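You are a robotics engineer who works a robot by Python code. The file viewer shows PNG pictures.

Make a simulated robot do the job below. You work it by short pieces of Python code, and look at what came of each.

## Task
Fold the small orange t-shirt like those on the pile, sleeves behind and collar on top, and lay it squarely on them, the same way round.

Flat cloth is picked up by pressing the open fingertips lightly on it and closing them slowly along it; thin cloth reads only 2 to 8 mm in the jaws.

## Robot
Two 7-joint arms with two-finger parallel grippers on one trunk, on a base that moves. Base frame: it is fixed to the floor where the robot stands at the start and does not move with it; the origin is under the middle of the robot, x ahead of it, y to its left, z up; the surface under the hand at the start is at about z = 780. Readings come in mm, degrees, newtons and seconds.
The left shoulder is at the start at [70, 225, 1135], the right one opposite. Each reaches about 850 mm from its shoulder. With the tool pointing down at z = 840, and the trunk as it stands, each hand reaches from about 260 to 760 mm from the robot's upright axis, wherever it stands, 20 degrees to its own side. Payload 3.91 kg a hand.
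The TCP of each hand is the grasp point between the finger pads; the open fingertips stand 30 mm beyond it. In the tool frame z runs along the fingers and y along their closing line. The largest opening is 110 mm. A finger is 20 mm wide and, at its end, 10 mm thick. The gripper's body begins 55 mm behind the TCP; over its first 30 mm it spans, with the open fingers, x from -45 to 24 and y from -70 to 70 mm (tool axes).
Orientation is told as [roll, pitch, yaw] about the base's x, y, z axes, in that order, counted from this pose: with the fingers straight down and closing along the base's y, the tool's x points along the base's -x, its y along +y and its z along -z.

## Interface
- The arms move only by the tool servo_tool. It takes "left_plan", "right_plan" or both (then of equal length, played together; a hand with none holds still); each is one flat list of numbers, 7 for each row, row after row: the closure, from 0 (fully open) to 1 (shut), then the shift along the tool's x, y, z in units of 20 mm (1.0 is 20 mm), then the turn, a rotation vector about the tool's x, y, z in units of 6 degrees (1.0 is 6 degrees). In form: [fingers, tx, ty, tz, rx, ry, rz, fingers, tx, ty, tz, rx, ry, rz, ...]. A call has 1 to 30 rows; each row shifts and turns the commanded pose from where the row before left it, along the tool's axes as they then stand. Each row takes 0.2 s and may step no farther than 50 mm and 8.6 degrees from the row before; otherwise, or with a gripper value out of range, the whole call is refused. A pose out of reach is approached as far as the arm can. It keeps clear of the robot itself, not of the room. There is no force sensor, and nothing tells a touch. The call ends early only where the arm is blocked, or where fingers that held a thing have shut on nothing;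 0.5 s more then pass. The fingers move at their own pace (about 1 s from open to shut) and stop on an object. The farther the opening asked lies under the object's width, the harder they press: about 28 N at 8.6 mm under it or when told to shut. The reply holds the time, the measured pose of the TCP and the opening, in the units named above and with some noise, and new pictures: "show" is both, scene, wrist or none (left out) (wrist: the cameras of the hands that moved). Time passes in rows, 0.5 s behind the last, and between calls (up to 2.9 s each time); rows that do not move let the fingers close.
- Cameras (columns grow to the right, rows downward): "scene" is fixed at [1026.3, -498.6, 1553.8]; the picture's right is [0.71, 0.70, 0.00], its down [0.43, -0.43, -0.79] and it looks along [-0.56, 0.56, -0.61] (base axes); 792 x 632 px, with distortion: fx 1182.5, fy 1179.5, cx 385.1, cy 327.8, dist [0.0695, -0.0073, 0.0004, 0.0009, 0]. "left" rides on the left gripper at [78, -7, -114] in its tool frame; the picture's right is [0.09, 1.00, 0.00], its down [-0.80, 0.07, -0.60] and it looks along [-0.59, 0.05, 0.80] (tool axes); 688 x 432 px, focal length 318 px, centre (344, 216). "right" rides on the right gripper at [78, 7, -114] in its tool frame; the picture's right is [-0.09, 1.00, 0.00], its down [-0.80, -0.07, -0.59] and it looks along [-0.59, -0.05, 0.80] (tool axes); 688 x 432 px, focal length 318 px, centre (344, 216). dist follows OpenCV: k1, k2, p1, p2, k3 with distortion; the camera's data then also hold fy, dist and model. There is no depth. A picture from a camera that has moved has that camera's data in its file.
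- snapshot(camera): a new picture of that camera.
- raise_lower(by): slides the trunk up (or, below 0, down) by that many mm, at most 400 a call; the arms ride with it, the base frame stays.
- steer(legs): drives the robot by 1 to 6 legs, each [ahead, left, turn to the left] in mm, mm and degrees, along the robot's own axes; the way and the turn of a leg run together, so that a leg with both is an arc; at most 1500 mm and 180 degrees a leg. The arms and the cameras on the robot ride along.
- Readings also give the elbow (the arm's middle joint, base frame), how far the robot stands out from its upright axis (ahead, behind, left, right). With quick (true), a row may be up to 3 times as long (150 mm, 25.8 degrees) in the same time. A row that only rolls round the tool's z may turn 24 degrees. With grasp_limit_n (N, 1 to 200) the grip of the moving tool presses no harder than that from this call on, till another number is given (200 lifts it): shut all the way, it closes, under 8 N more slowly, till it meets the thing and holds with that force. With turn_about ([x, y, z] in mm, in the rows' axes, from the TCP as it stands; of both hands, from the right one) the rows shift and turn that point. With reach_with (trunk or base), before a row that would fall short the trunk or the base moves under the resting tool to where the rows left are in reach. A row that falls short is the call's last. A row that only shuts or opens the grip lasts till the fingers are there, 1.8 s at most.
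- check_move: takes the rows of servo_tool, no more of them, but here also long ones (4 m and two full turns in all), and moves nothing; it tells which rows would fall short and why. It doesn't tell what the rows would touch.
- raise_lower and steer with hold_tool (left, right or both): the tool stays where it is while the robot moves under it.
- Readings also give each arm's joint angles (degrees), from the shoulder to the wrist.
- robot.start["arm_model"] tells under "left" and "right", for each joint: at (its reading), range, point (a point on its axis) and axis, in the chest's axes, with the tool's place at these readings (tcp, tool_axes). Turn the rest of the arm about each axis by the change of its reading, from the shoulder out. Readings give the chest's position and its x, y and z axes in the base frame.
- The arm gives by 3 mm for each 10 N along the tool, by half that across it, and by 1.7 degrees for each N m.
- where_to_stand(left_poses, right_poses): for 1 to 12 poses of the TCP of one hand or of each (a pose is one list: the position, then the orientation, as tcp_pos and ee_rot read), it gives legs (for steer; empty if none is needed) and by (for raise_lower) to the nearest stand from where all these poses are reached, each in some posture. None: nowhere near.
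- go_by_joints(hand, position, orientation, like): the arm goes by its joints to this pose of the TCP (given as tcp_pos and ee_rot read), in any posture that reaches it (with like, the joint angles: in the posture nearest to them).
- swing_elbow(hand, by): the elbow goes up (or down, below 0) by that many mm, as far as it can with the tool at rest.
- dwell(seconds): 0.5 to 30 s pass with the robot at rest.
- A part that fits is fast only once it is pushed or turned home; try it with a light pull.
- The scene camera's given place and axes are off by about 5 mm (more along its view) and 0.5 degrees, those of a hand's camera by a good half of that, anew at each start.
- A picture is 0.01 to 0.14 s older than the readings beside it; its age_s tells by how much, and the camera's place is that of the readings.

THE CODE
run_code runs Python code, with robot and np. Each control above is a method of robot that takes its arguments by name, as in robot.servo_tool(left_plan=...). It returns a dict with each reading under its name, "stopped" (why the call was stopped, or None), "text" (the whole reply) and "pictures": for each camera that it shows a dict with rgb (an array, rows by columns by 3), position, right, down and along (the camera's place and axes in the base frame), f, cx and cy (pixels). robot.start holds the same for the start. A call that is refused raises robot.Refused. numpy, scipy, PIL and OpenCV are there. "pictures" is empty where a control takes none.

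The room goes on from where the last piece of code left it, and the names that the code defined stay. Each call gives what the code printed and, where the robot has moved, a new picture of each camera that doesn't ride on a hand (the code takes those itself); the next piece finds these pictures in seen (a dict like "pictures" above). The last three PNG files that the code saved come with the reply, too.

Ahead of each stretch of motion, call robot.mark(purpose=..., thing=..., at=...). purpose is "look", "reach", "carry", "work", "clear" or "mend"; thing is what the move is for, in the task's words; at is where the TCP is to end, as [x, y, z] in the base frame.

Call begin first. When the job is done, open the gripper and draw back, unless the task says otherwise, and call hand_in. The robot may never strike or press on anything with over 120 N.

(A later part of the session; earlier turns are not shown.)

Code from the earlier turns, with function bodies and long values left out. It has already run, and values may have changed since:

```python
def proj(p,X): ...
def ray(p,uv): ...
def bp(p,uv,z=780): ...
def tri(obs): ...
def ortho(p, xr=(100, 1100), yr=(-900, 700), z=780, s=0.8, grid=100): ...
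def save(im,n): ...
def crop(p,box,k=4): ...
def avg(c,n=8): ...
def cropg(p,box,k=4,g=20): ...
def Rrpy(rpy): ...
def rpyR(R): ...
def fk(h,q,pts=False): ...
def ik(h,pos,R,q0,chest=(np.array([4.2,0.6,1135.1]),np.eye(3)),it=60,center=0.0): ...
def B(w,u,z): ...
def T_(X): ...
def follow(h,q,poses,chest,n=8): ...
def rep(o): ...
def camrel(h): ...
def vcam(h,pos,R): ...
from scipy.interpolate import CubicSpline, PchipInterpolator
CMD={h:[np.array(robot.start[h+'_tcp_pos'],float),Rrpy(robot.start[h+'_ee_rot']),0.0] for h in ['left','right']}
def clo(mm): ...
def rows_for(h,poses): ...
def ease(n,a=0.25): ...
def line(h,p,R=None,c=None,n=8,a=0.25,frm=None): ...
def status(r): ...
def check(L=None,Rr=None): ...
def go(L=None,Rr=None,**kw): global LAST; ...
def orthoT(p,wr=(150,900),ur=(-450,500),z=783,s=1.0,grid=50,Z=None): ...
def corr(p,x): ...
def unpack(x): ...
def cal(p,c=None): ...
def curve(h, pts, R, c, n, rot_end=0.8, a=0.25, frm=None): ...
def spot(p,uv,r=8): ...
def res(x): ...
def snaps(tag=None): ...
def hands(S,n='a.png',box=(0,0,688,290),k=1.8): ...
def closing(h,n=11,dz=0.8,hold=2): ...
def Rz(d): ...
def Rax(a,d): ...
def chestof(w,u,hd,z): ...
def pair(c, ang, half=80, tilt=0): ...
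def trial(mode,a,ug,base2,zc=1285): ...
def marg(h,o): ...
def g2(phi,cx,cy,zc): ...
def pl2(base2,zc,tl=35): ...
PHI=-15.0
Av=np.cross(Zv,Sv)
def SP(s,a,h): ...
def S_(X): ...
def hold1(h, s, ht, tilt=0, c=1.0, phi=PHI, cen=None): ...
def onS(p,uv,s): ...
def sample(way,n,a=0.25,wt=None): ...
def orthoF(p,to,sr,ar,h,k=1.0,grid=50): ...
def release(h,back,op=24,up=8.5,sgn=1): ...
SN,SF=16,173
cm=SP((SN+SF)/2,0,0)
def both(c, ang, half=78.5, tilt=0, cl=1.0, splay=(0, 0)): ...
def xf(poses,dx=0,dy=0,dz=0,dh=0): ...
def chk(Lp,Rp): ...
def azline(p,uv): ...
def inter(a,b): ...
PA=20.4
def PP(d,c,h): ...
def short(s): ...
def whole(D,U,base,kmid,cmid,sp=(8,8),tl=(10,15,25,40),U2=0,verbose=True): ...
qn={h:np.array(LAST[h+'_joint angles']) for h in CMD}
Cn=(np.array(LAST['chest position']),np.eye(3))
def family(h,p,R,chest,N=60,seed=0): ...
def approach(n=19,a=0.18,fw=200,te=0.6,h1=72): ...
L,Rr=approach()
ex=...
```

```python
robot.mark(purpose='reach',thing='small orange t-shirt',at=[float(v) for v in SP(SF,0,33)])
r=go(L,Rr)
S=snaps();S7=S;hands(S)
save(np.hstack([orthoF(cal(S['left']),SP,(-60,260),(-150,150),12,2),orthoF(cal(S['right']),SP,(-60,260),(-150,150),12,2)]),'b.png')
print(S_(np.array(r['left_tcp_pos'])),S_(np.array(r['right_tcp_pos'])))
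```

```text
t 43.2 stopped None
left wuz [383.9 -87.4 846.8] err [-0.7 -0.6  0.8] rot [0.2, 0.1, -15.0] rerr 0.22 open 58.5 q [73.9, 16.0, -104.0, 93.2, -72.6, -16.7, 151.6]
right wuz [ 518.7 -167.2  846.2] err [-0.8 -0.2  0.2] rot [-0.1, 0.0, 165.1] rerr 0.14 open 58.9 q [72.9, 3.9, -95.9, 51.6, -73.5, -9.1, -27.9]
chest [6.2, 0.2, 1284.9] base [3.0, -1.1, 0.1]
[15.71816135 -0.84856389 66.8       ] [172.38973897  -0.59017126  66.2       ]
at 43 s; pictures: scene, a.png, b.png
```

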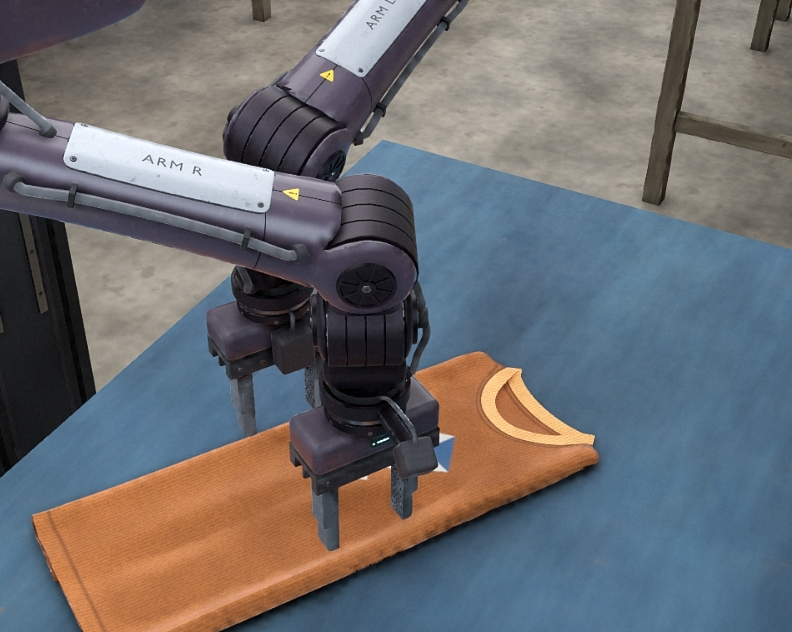

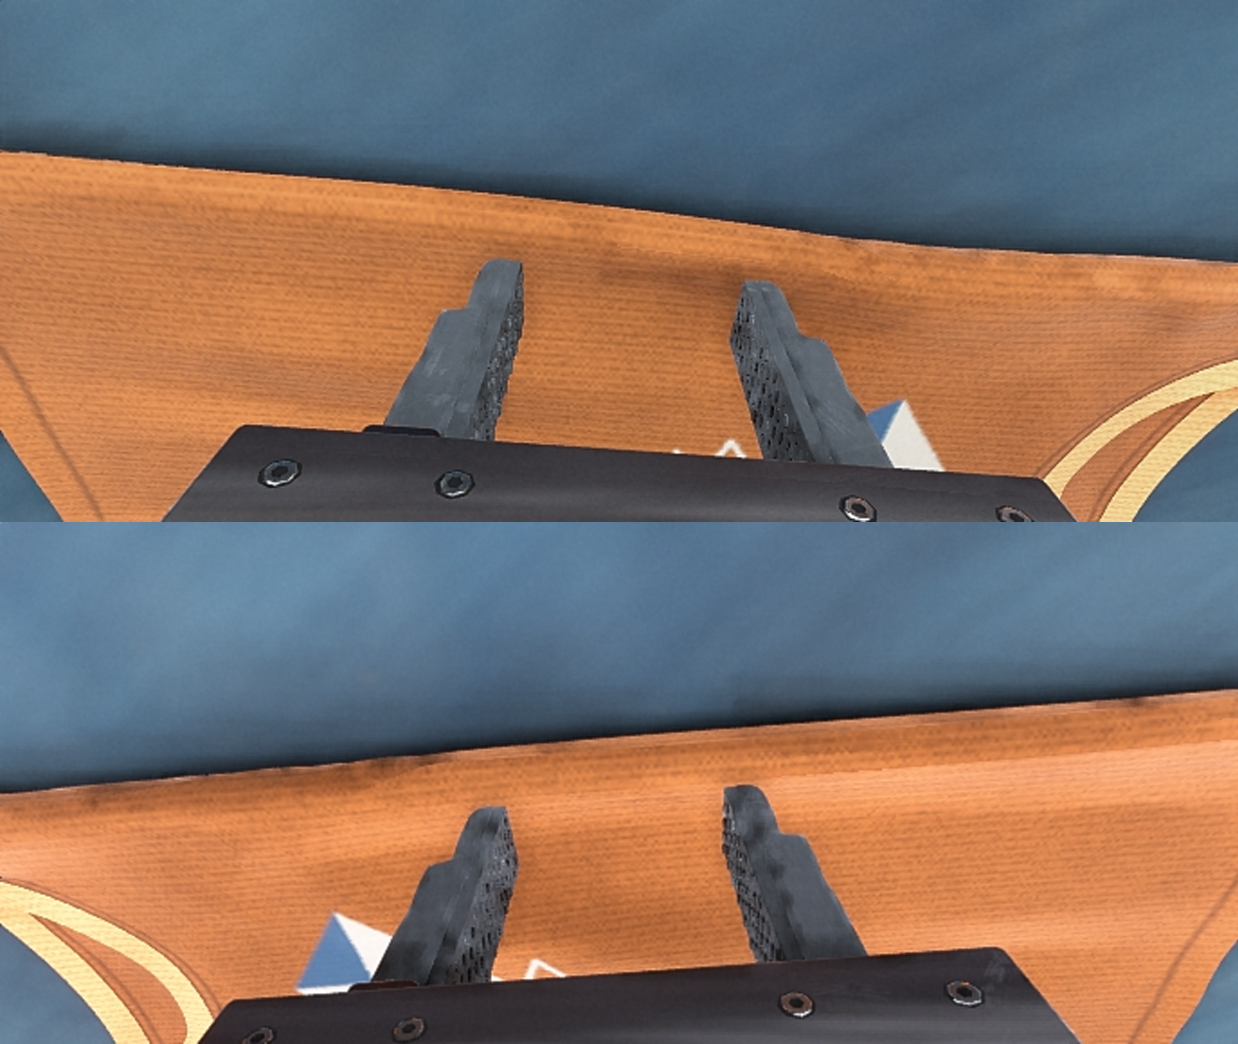

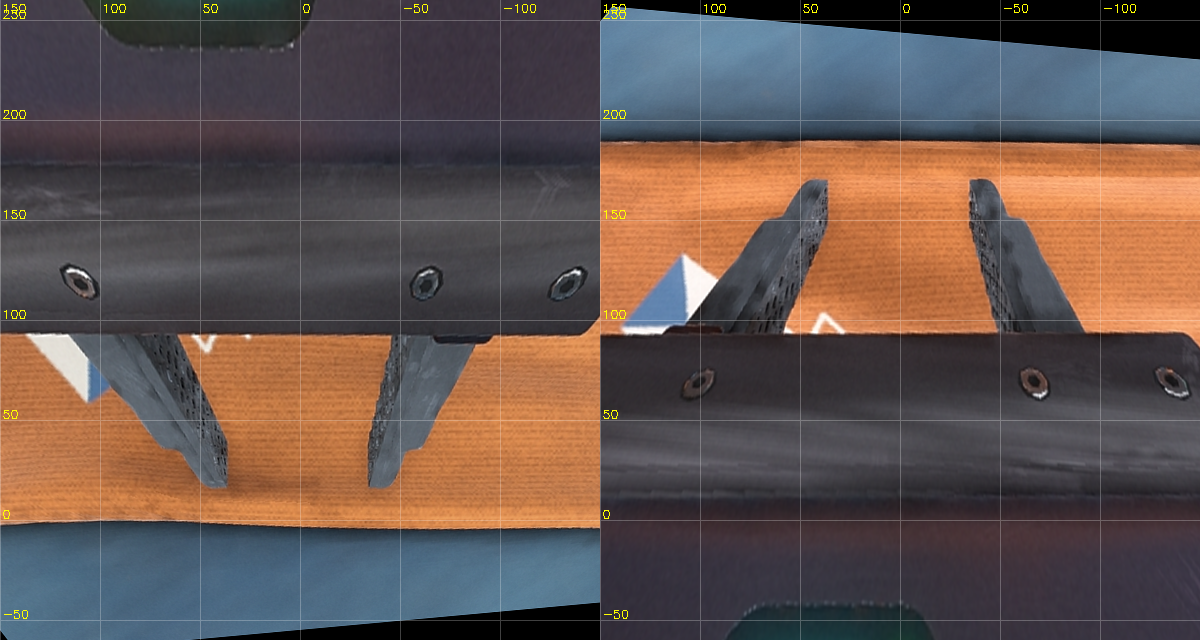

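```python
L=line('left',SP(15,0.5,31),n=5);Rr=line('right',SP(172.5,0.5,31.5),n=5)
robot.mark(purpose='reach',thing='small orange t-shirt',at=[float(v) for v in Rr[-1][0]])
r=go(L,Rr)
S=snaps();hands(S)
```

```text
t 44.7 stopped None
left wuz [383.5 -85.9 814.7] err [-0.5  0.   3.7] rot [0.1, 0.0, -15.0] rerr 0.1 open 58.5 q [70.7, 15.1, -105.9, 88.8, -68.6, -18.5, 147.9]
right wuz [ 519.  -166.4  814.4] err [-0.3 -0.   2.9] rot [-0.2, 0.2, 165.1] rerr 0.3 open 58.9 q [70.0, 1.0, -97.9, 45.1, -69.6, -8.6, -31.3]
chest [4.4, 0.2, 1285.2] base [3.0, -1.1, 0.1]
at 45 s; pictures: scene, a.png
```

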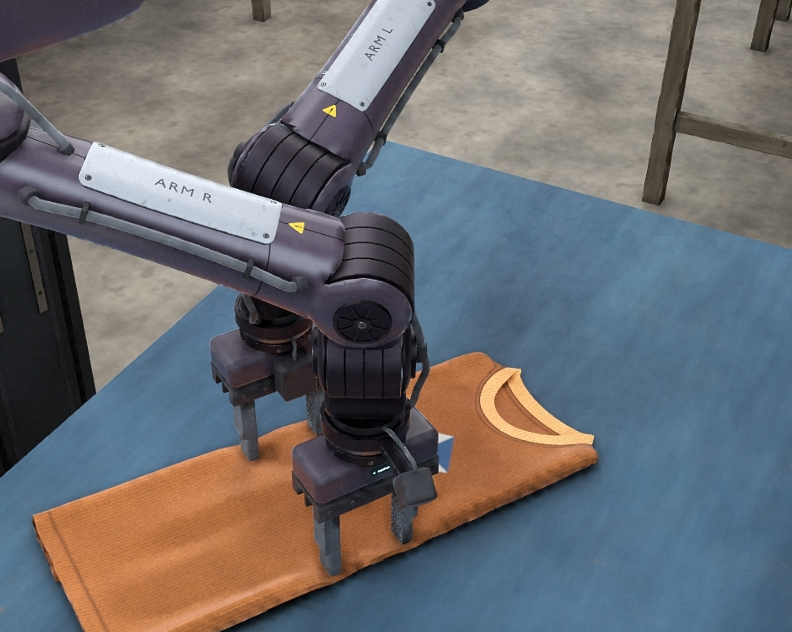

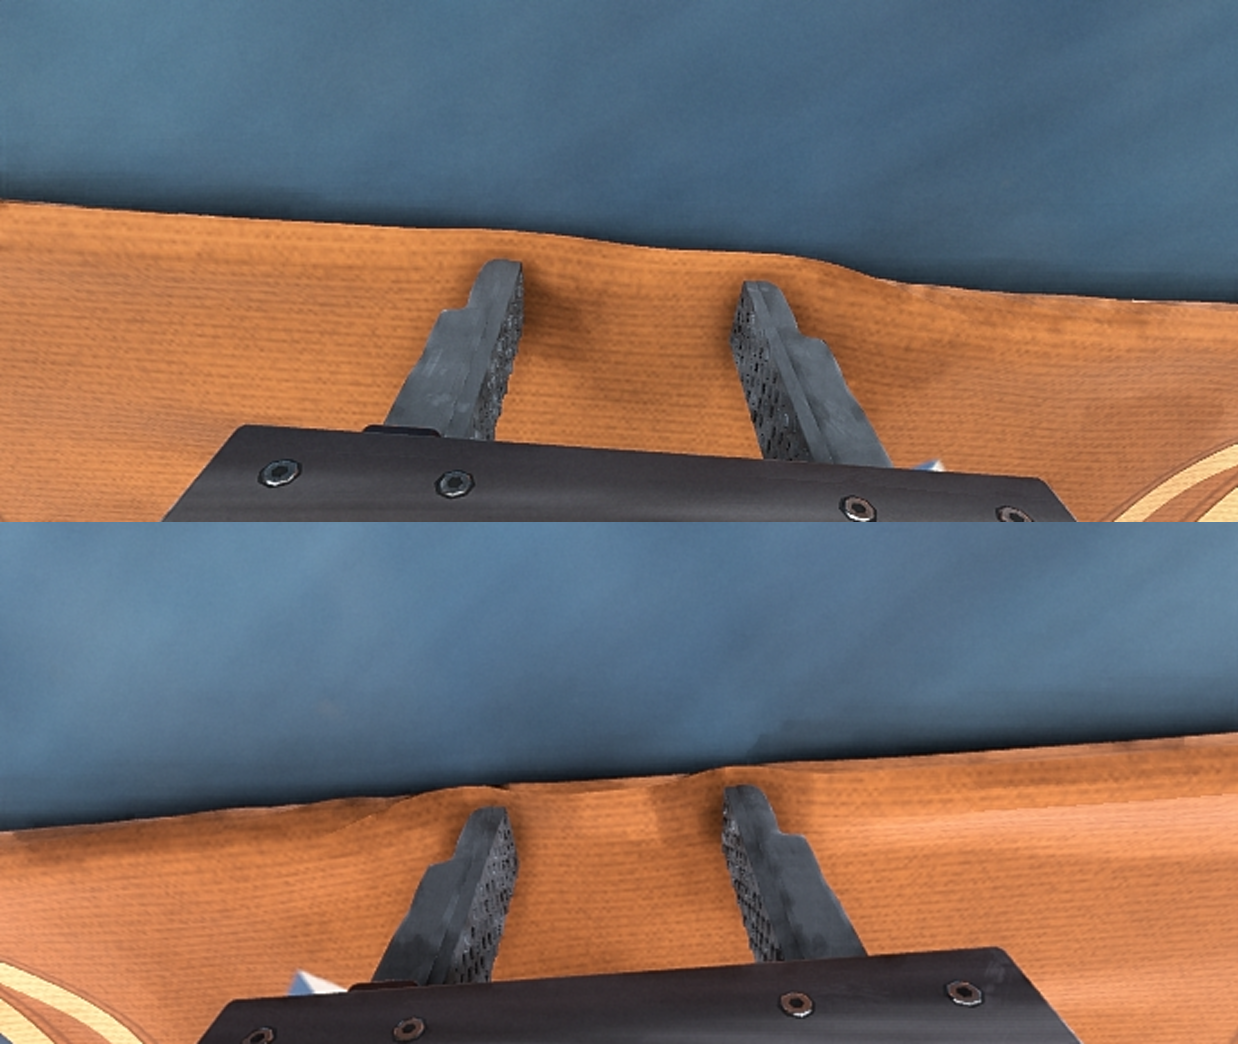

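```python
robot.mark(purpose='reach',thing='small orange t-shirt',at=[float(v) for v in CMD['right'][0]])
r=go(closing('left',n=10,dz=0.6,hold=1),closing('right',n=10,dz=0.4,hold=1))
S=snaps();S8=S;hands(S)
```

```text
t 53.4 stopped None
left wuz [383.4 -86.5 814.9] err [-0.5 -0.6  3.3] rot [-0.2, -0.2, -15.1] rerr 0.3 open 8.4 q [70.6, 15.4, -105.7, 89.1, -68.4, -18.6, 147.6]
right wuz [ 519.  -166.   814.5] err [-0.3  0.3  2.6] rot [-0.1, -0.2, 165.2] rerr 0.3 open 8.4 q [70.0, 0.7, -97.9, 44.4, -69.9, -8.2, -31.6]
chest [4.4, 0.1, 1284.9] base [3.0, -1.1, 0.1]
at 53 s; pictures: scene, a.png
```

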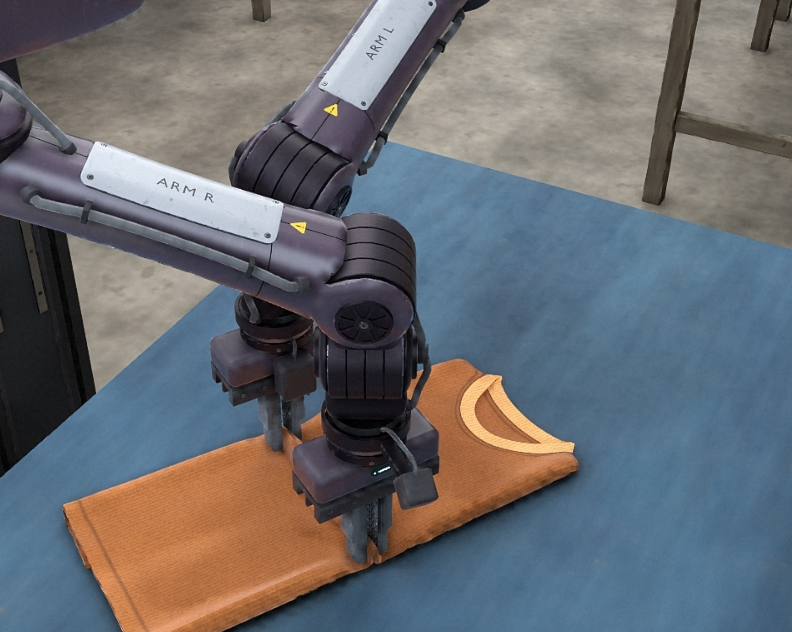

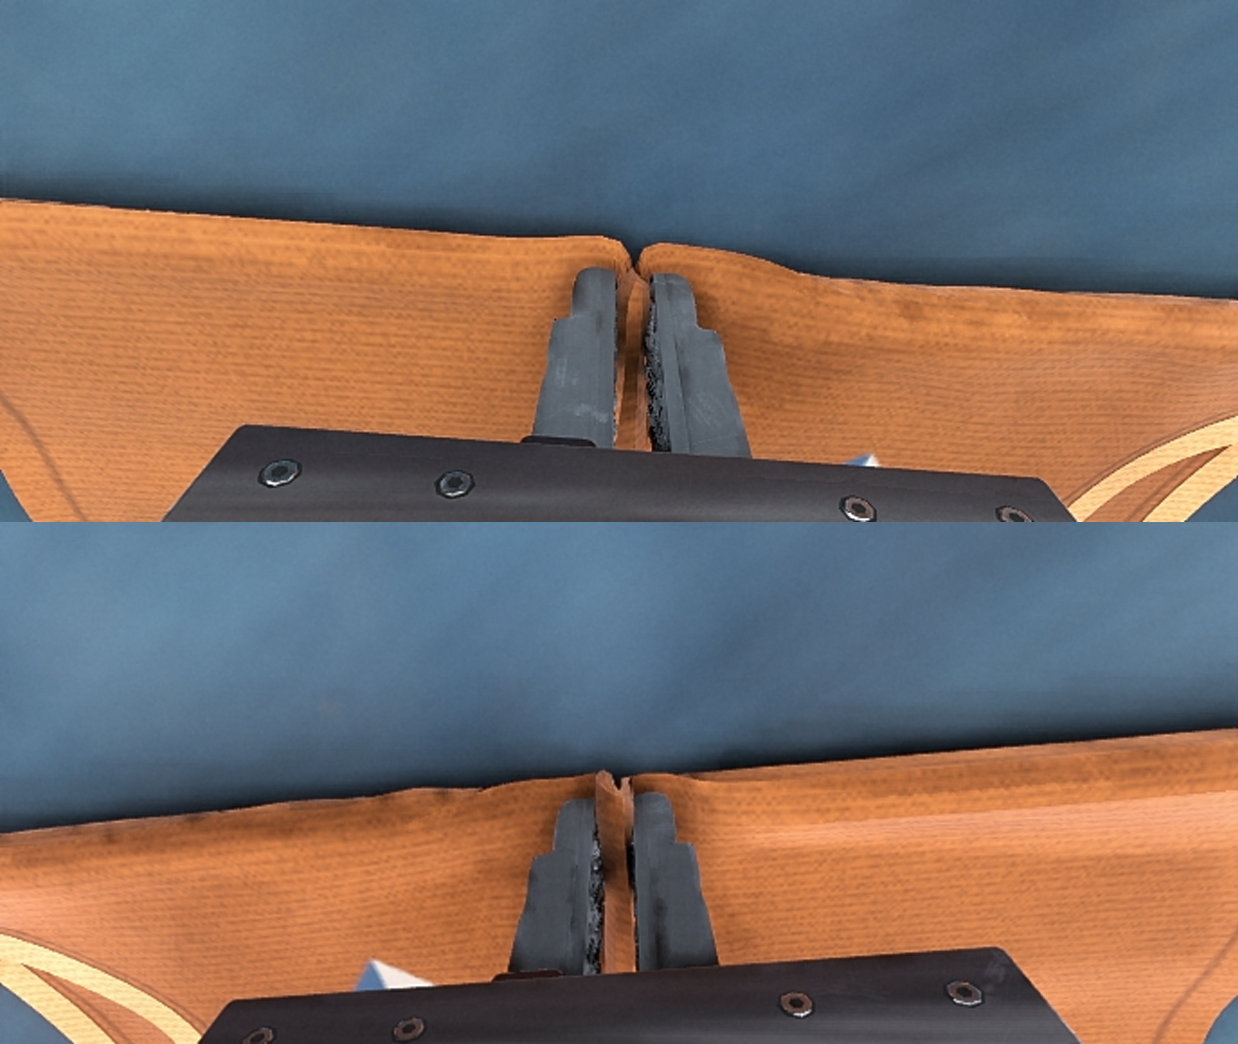

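```python
cm=(CMD['left'][0]+CMD['right'][0])/2;cm[2]=780
HF=np.linalg.norm((CMD['left'][0]-CMD['right'][0])[:2])/2;print(cm,HF)
def rest(U,base,kmid=75,cmid=(460,-20),sp=(0,0),tl=(22,25,30,40),k0=6):
    seq=[]
    def addp(e,**k): seq.append([xf([e[0]],**k)[0],xf([e[1]],**k)[0]])
    for h0,k in [(U+(235-U)*0.5,0.02),(235,k0/kmid),(275,0.35),(290,0.7),(290,1)]:          #1-5
        c=cm+(np.r_[cmid,780]-cm)*k+[0,0,h0]
        addp(both(c,180+PHI-kmid*k,half=HF,splay=np.array(sp)),dz=U)
    bx=B(base[0],base[1],0);kw=dict(dx=bx[0],dy=bx[1],dz=U,dh=base[2])
    cA=bx+Rz(base[2])@np.r_[cmid,0]+[0,0,780+290];angA=180+PHI-kmid+base[2]
    cB=PP(0,265,280)
    for k in (0.33,0.66,1): addp(both(cA+(cB-cA)*k,angA+(PA-angA)*k,half=HF,splay=sp,tilt=-tl[0]*k),**kw)   #6-8
    for c,h,t in [(222,235,tl[1]),(122,145,tl[2]),(70,95,(tl[2]+tl[3])/2),(24,52,tl[3]),(-10,62,tl[3]),(-25,100,tl[3])]:   #9-14
        addp(both(PP(0,c,h),PA,half=HF,splay=sp,tilt=-t),**kw)
    s=short(chk([e[0] for e in seq],[e[1] for e in seq]));print(U,base,sp,'->',s)
for U in (80,120,155):
  for base in [(0,-240,-36),(0,-220,-40),(10,-270,-36)]:
    rest(U,base)
```

```text
[468.92200224   0.80648672 780.        ] 78.74999999999996
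80 (0, -240, -36) (0, 0) -> right: row 13, 14 (row 13: the arm would meet the robot's body; short by 18.0 mm)
80 (0, -220, -40) (0, 0) -> right: row 13, 14 (row 13: the arm would meet the robot's body; short by 4.0 mm; the last pose is in reach with the trunk moved by 100.0 mm)
80 (10, -270, -36) (0, 0) -> right: row 12, 13, 14 (row 12: the arm would meet the robot's body; short by 10.0 mm)
120 (0, -240, -36) (0, 0) -> every row is in reach
120 (0, -220, -40) (0, 0) -> every row is in reach
120 (10, -270, -36) (0, 0) -> right: row 13 (row 13: the arm would meet the robot's body; short by 24.0 mm)
155 (0, -240, -36) (0, 0) -> every row is in reach
155 (0, -220, -40) (0, 0) -> every row is in reach
155 (10, -270, -36) (0, 0) -> every row is in reach
at 53 s; pictures: scene
```

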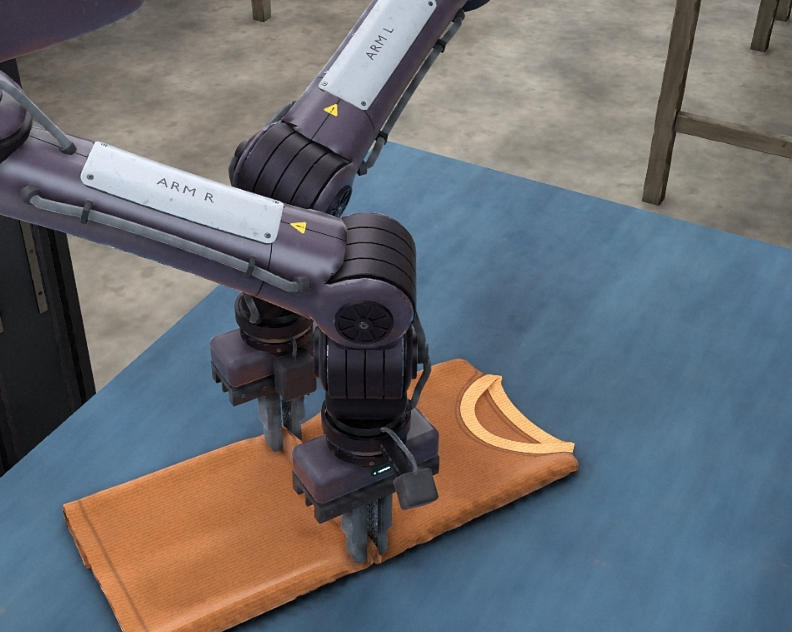

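```python
robot.mark(purpose='work',thing='small orange t-shirt',at=[float(v) for v in CMD['right'][0]+[0,0,145]])
r=robot.raise_lower(by=145)
for h in CMD: CMD[h][0]=CMD[h][0]+[0,0,145]
LAST=r;status(r)
S=snaps();S9=S;hands(S)
```

```text
t 55.8 stopped None
left wuz [383.5 -85.5 957.6] err [-0.5  0.5  1. ] rot [-0.1, 0.0, -15.1] rerr 0.14 open 8.4 q [71.1, 15.3, -106.8, 89.4, -67.7, -18.3, 148.2]
right wuz [ 519.3 -166.   956.3] err [-0.   0.3 -0.6] rot [0.0, -0.2, 165.2] rerr 0.28 open 8.4 q [69.7, 0.8, -98.0, 44.6, -69.7, -8.4, -31.4]
chest [7.1, 0.4, 1430.2] base [3.0, -1.1, 0.1]
at 56 s; pictures: scene, a.png
```

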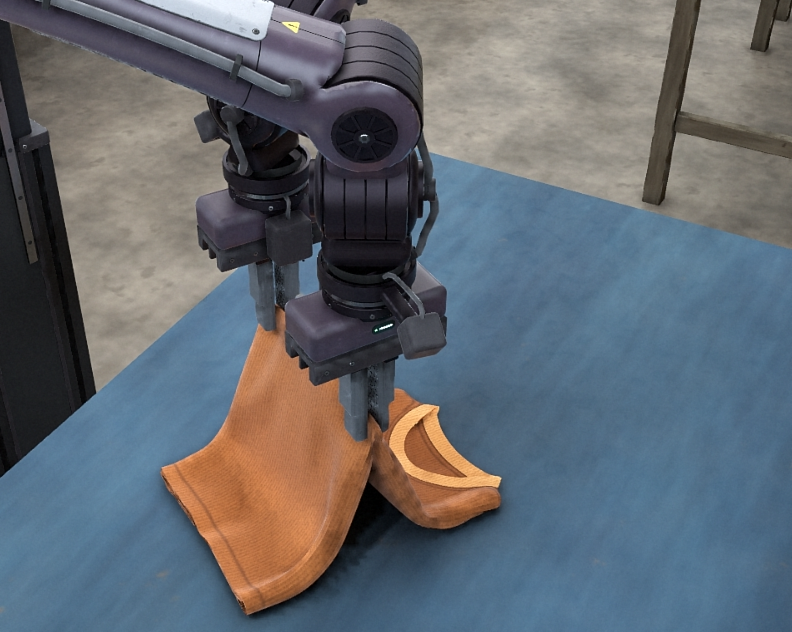

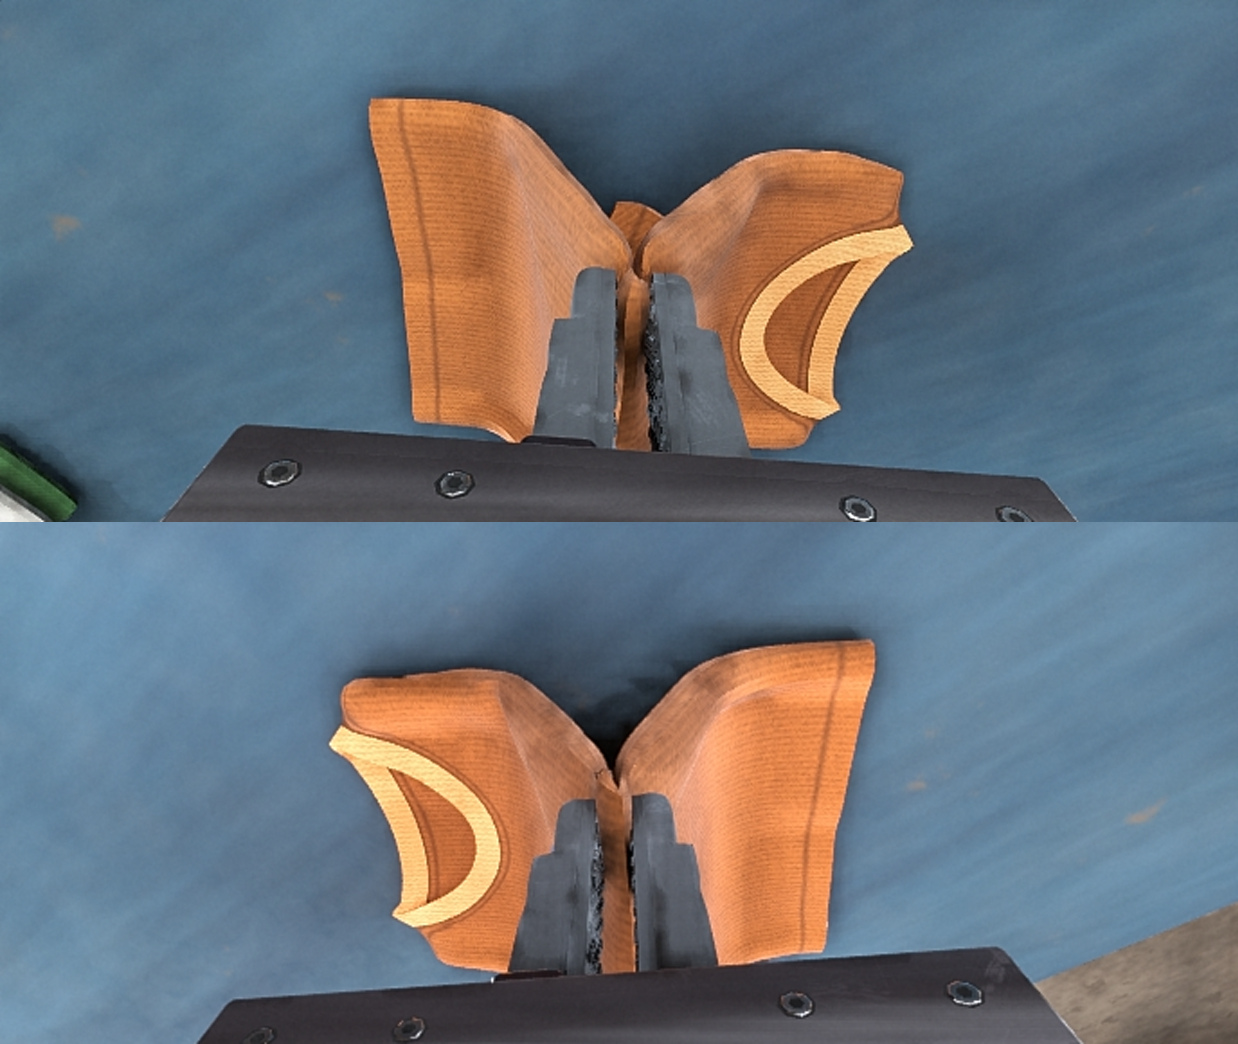

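```python
save(cropg(S['left'],(270,60,450,200),6),'a.png');save(crop(S['scene'],(300,380,520,620),4),'b.png')
l=cal(S['left'])
for uv in [(343,112),(366,119),(352,112)]: print([S_(bp(l,uv,z)).round(0) for z in (783,810,850)])
```

```text
[array([34., -2.,  3.]), array([25., -2., 30.]), array([12., -3., 70.])]
[array([39., 20.,  3.]), array([29., 17., 30.]), array([15., 13., 70.])]
[array([33.,  6.,  3.]), array([24.,  5., 30.]), array([11.,  3., 70.])]
at 56 s; pictures: a.png, b.png
```

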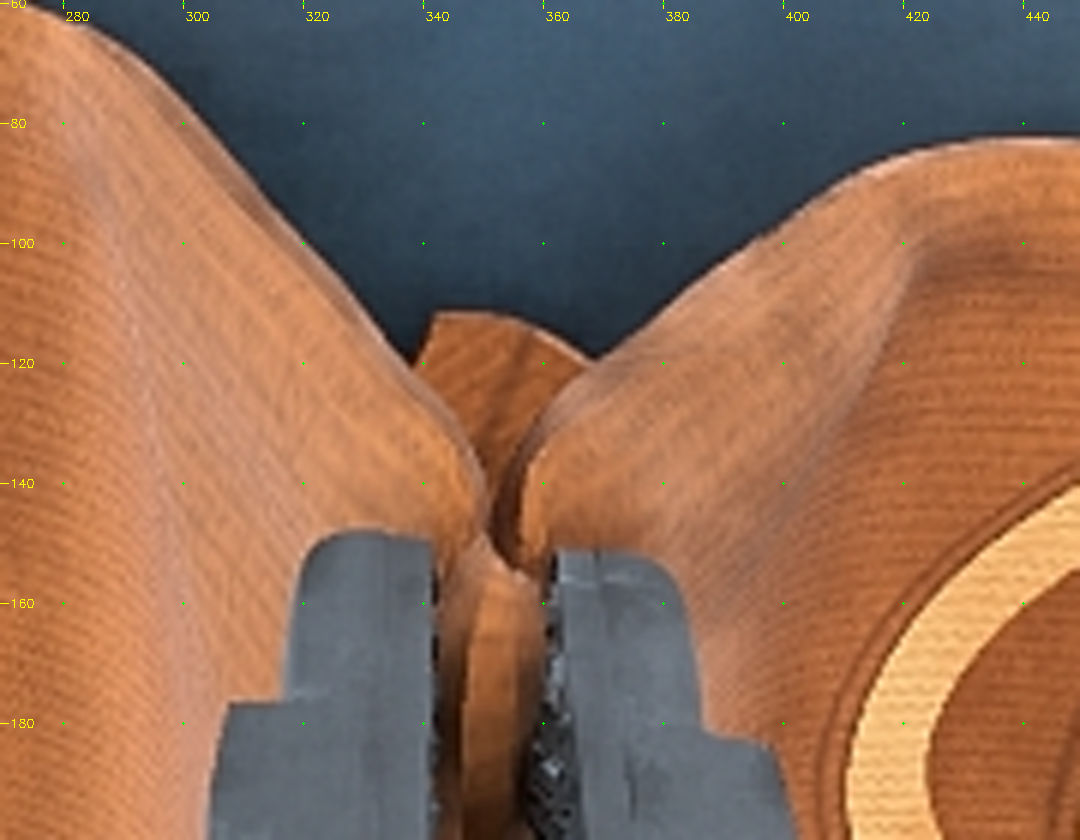

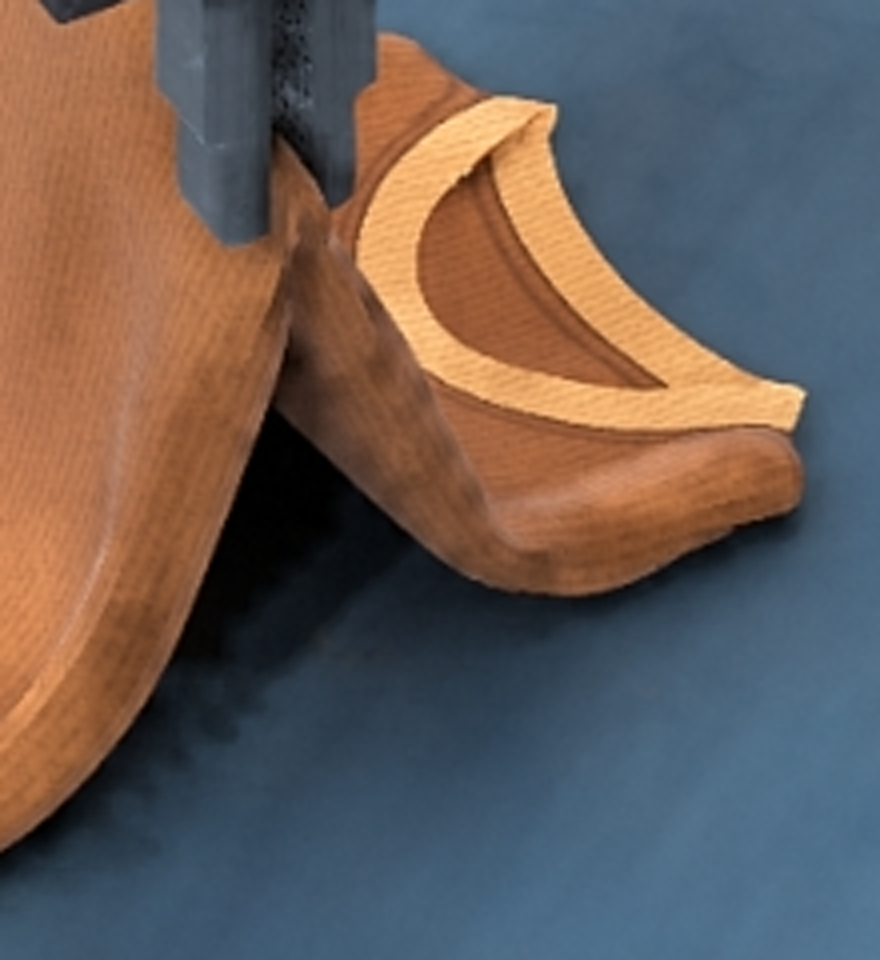

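```python
h0=CMD['left'][0][2]-810
cmid=np.array([460,-20,780.])
L=[];Rr=[]
way=np.array([(h0,0),(200,0.0),(240,0.06),(272,0.3),(288,0.65),(290,1.0)]);dd=np.r_[0,np.cumsum(np.hypot(np.diff(way[:,0]),np.diff(way[:,1])*190))];f=PchipInterpolator(dd/dd[-1],way)
for t in ease(24,0.18):
    hh,k=f(min(t,1));e=both(cm+(cmid-cm)*k+[0,0,hh],180+PHI-75*k,half=HF);L.append(e[0]);Rr.append(e[1])
m=np.array(rows_for('left',L)).reshape(-1,7);print(np.linalg.norm(m[:,1:4],axis=1).round(2)*20,np.linalg.norm(m[:,4:],axis=1).max()*6)
s=chk(L,Rr);print(s)
if s.startswith('every'):
    robot.mark(purpose='carry',thing='small orange t-shirt',at=[float(v) for v in Rr[-1][0]])
    r=go(L,Rr)
    S=snaps();S10=S;hands(S)
```

```text
[ 3.8  7.  10.  13.2 13.6 13.6 14.2 13.2 10.6 10.2  9.6  8.6  7.2  7.
  7.   6.8  6.4  6.2  6.4  6.6  6.4  5.   3.4  1.8] 5.395821234471557
every row is in reach
t 61.7 stopped None
left wuz [ 457.4  -68.  1101.4] err [-1.4 -0.1  1.4] rot [-0.2, 0.1, -89.7] rerr 0.37 open 8.0 q [101.4, 18.9, -115.9, 97.9, -66.7, 7.6, 78.4]
right wuz [ 414.2 -219.  1100.4] err [-1.9  0.6  0.4] rot [0.2, -0.2, 90.2] rerr 0.35 open 8.0 q [98.5, 27.4, -112.6, 101.0, -70.1, 3.9, 72.6]
chest [6.7, -0.3, 1428.9] base [3.0, -1.1, 0.1]
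at 62 s; pictures: scene, a.png
```

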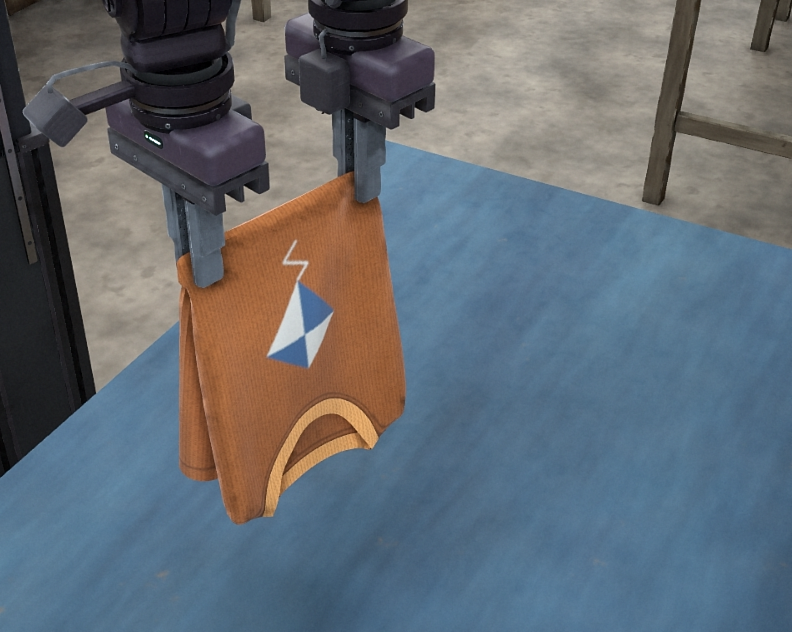

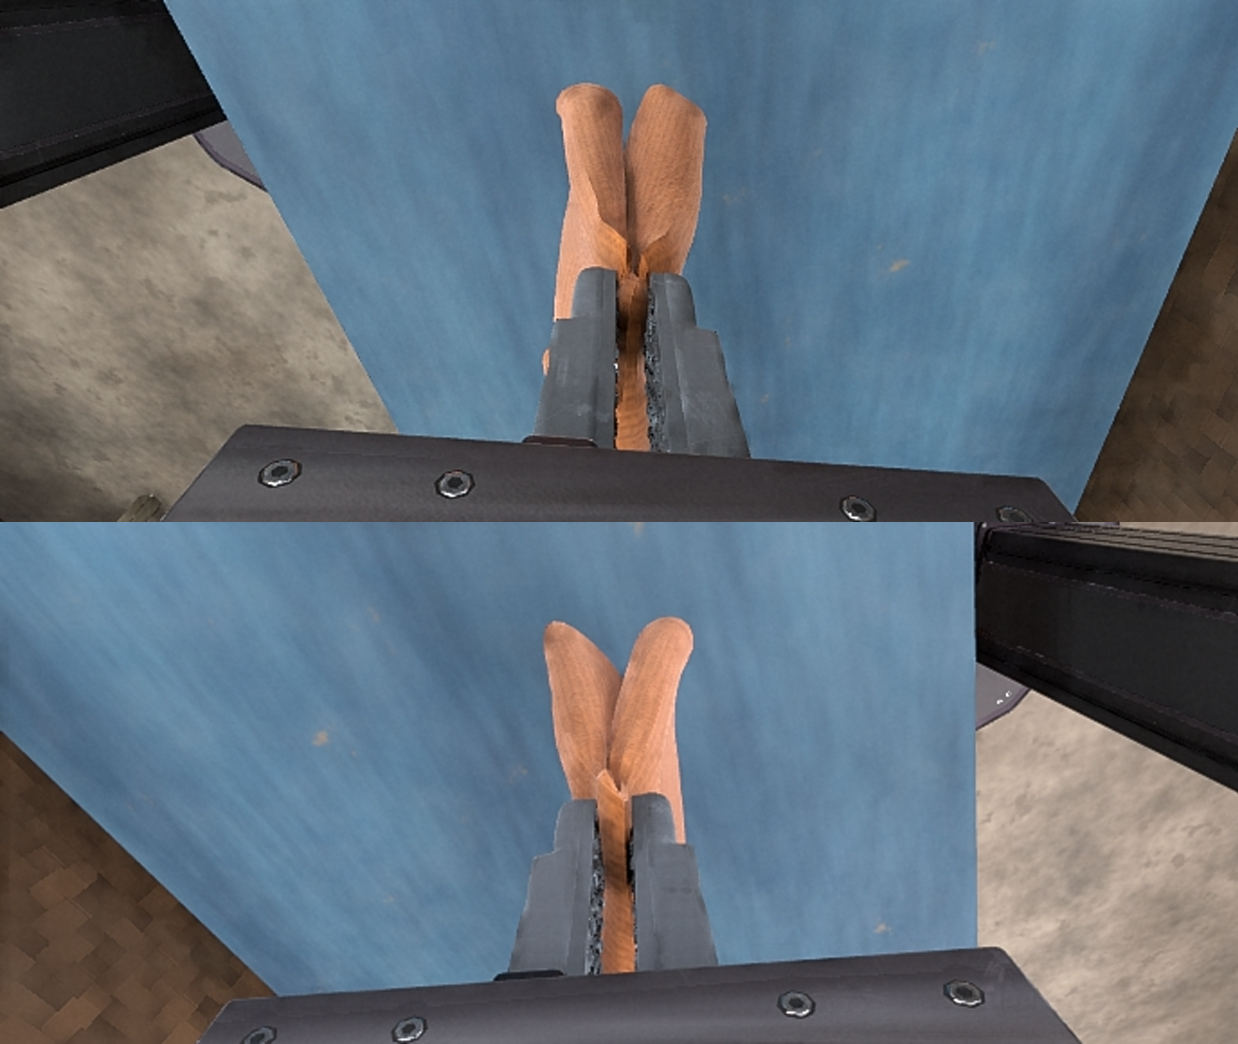

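```python
b0=np.array(LAST['robot x, y, heading']);tgt=B(0,-235,0);th=-38-b0[2]
d=Rz(-b0[2]-th/2)@(tgt-np.r_[b0[:2],0])/np.sinc(th/360);print(d,th)
rel={h:(Rz(-b0[2])@(CMD[h][0]-np.r_[b0[:2],0]),Rz(-b0[2])@CMD[h][1]) for h in CMD}
robot.mark(purpose='carry',thing='small orange t-shirt',at=[float(v) for v in tgt+Rz(-38)@rel['right'][0]])
r=robot.steer(legs=[[float(d[0]),float(d[1]),float(th)]])
b1=np.array(r['robot x, y, heading'])
for h in CMD: CMD[h][0]=np.r_[b1[:2],0]+Rz(b1[2])@rel[h][0];CMD[h][1]=Rz(b1[2])@rel[h][1]
LAST=r;status(r);print(T_(np.r_[b1[:2],0]))
S=snaps();S11=S;hands(S)
```

```text
[ 132.85162907 -196.86142714    0.        ] -38.1
t 64.7 stopped None
left wuz [ 310.5 -571.1 1101. ] err [ 2.1 -9.   1. ] rot [0.1, 0.2, -128.7] rerr 0.25 open 8.0 q [101.4, 18.9, -116.0, 98.2, -66.6, 7.2, 78.3]
right wuz [ 183.3 -662.9 1099.9] err [ 2.7 -8.8 -0.1] rot [0.2, 0.0, 51.3] rerr 0.22 open 8.0 q [98.4, 27.0, -112.6, 100.8, -70.3, 3.9, 73.1]
chest [63.4, -230.9, 1428.9] base [54.6, -219.4, -38.5]
[  -6.80676849 -225.98935352    0.        ]
at 66 s; pictures: scene, a.png
```

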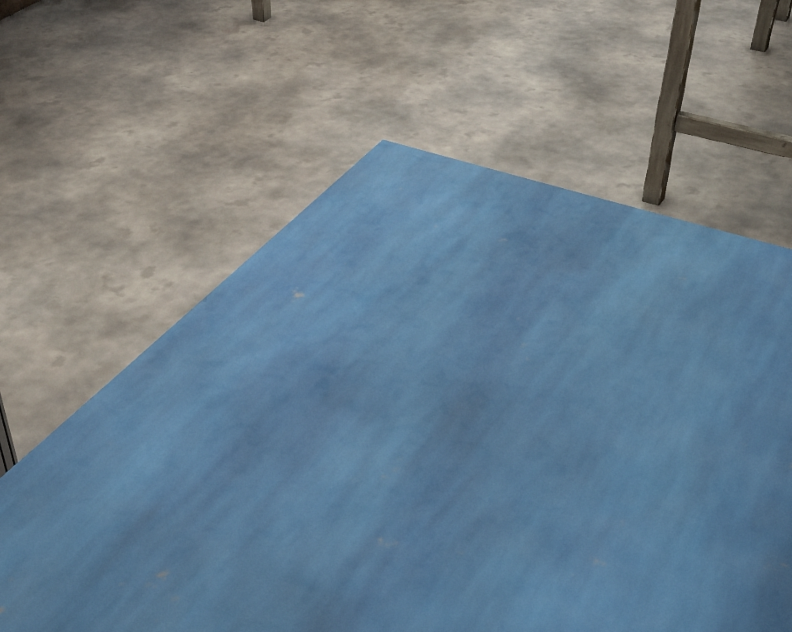

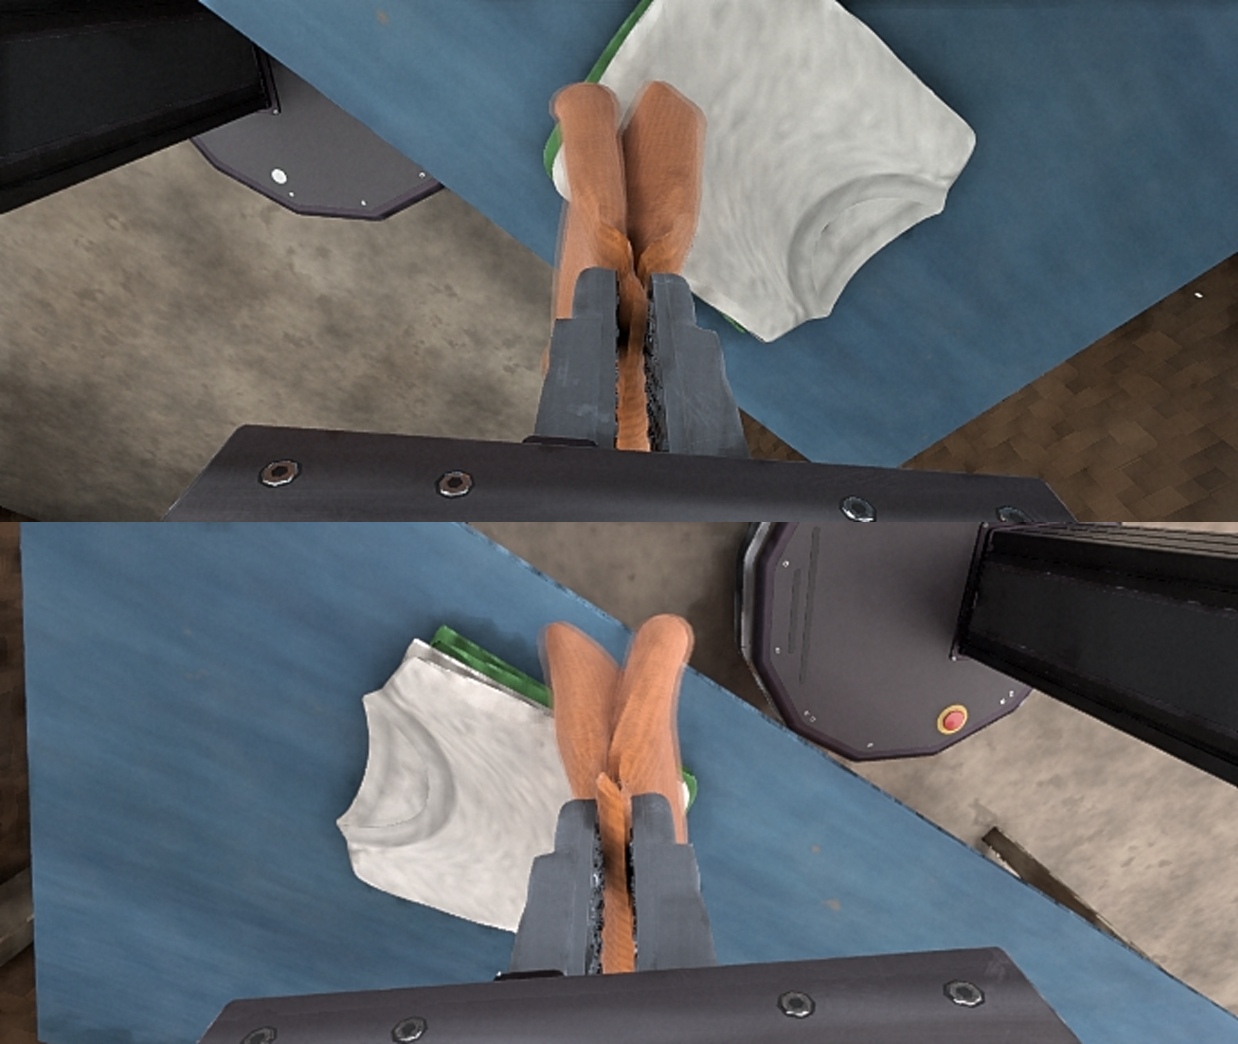

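```python
S=snaps();S11=S
for h in CMD:
    p=S[h];pv=vcam(h,LAST[h+'_tcp_pos'],Rrpy(LAST[h+'_ee_rot']));print(h,p['position'],pv['position'].round(1))
save(cropg(S['left'],(280,0,560,200),4),'a.png');save(cropg(S['right'],(170,40,410,240),4),'b.png')
ims=[np.hstack([orthoF(cal(S[h]),PP,(-140,140),(-50,290),z,1.7) for h in ('left','right')]) for z in (28,36)]
save(np.vstack(ims),'c.png')
```

```text
left [ 497.  -399.7 1215.1] [ 496.5 -400.4 1215. ]
right [ 302.3 -644.4 1214.8] [ 301.6 -645.4 1214.5]
at 66 s; pictures: a.png, b.png, c.png
```

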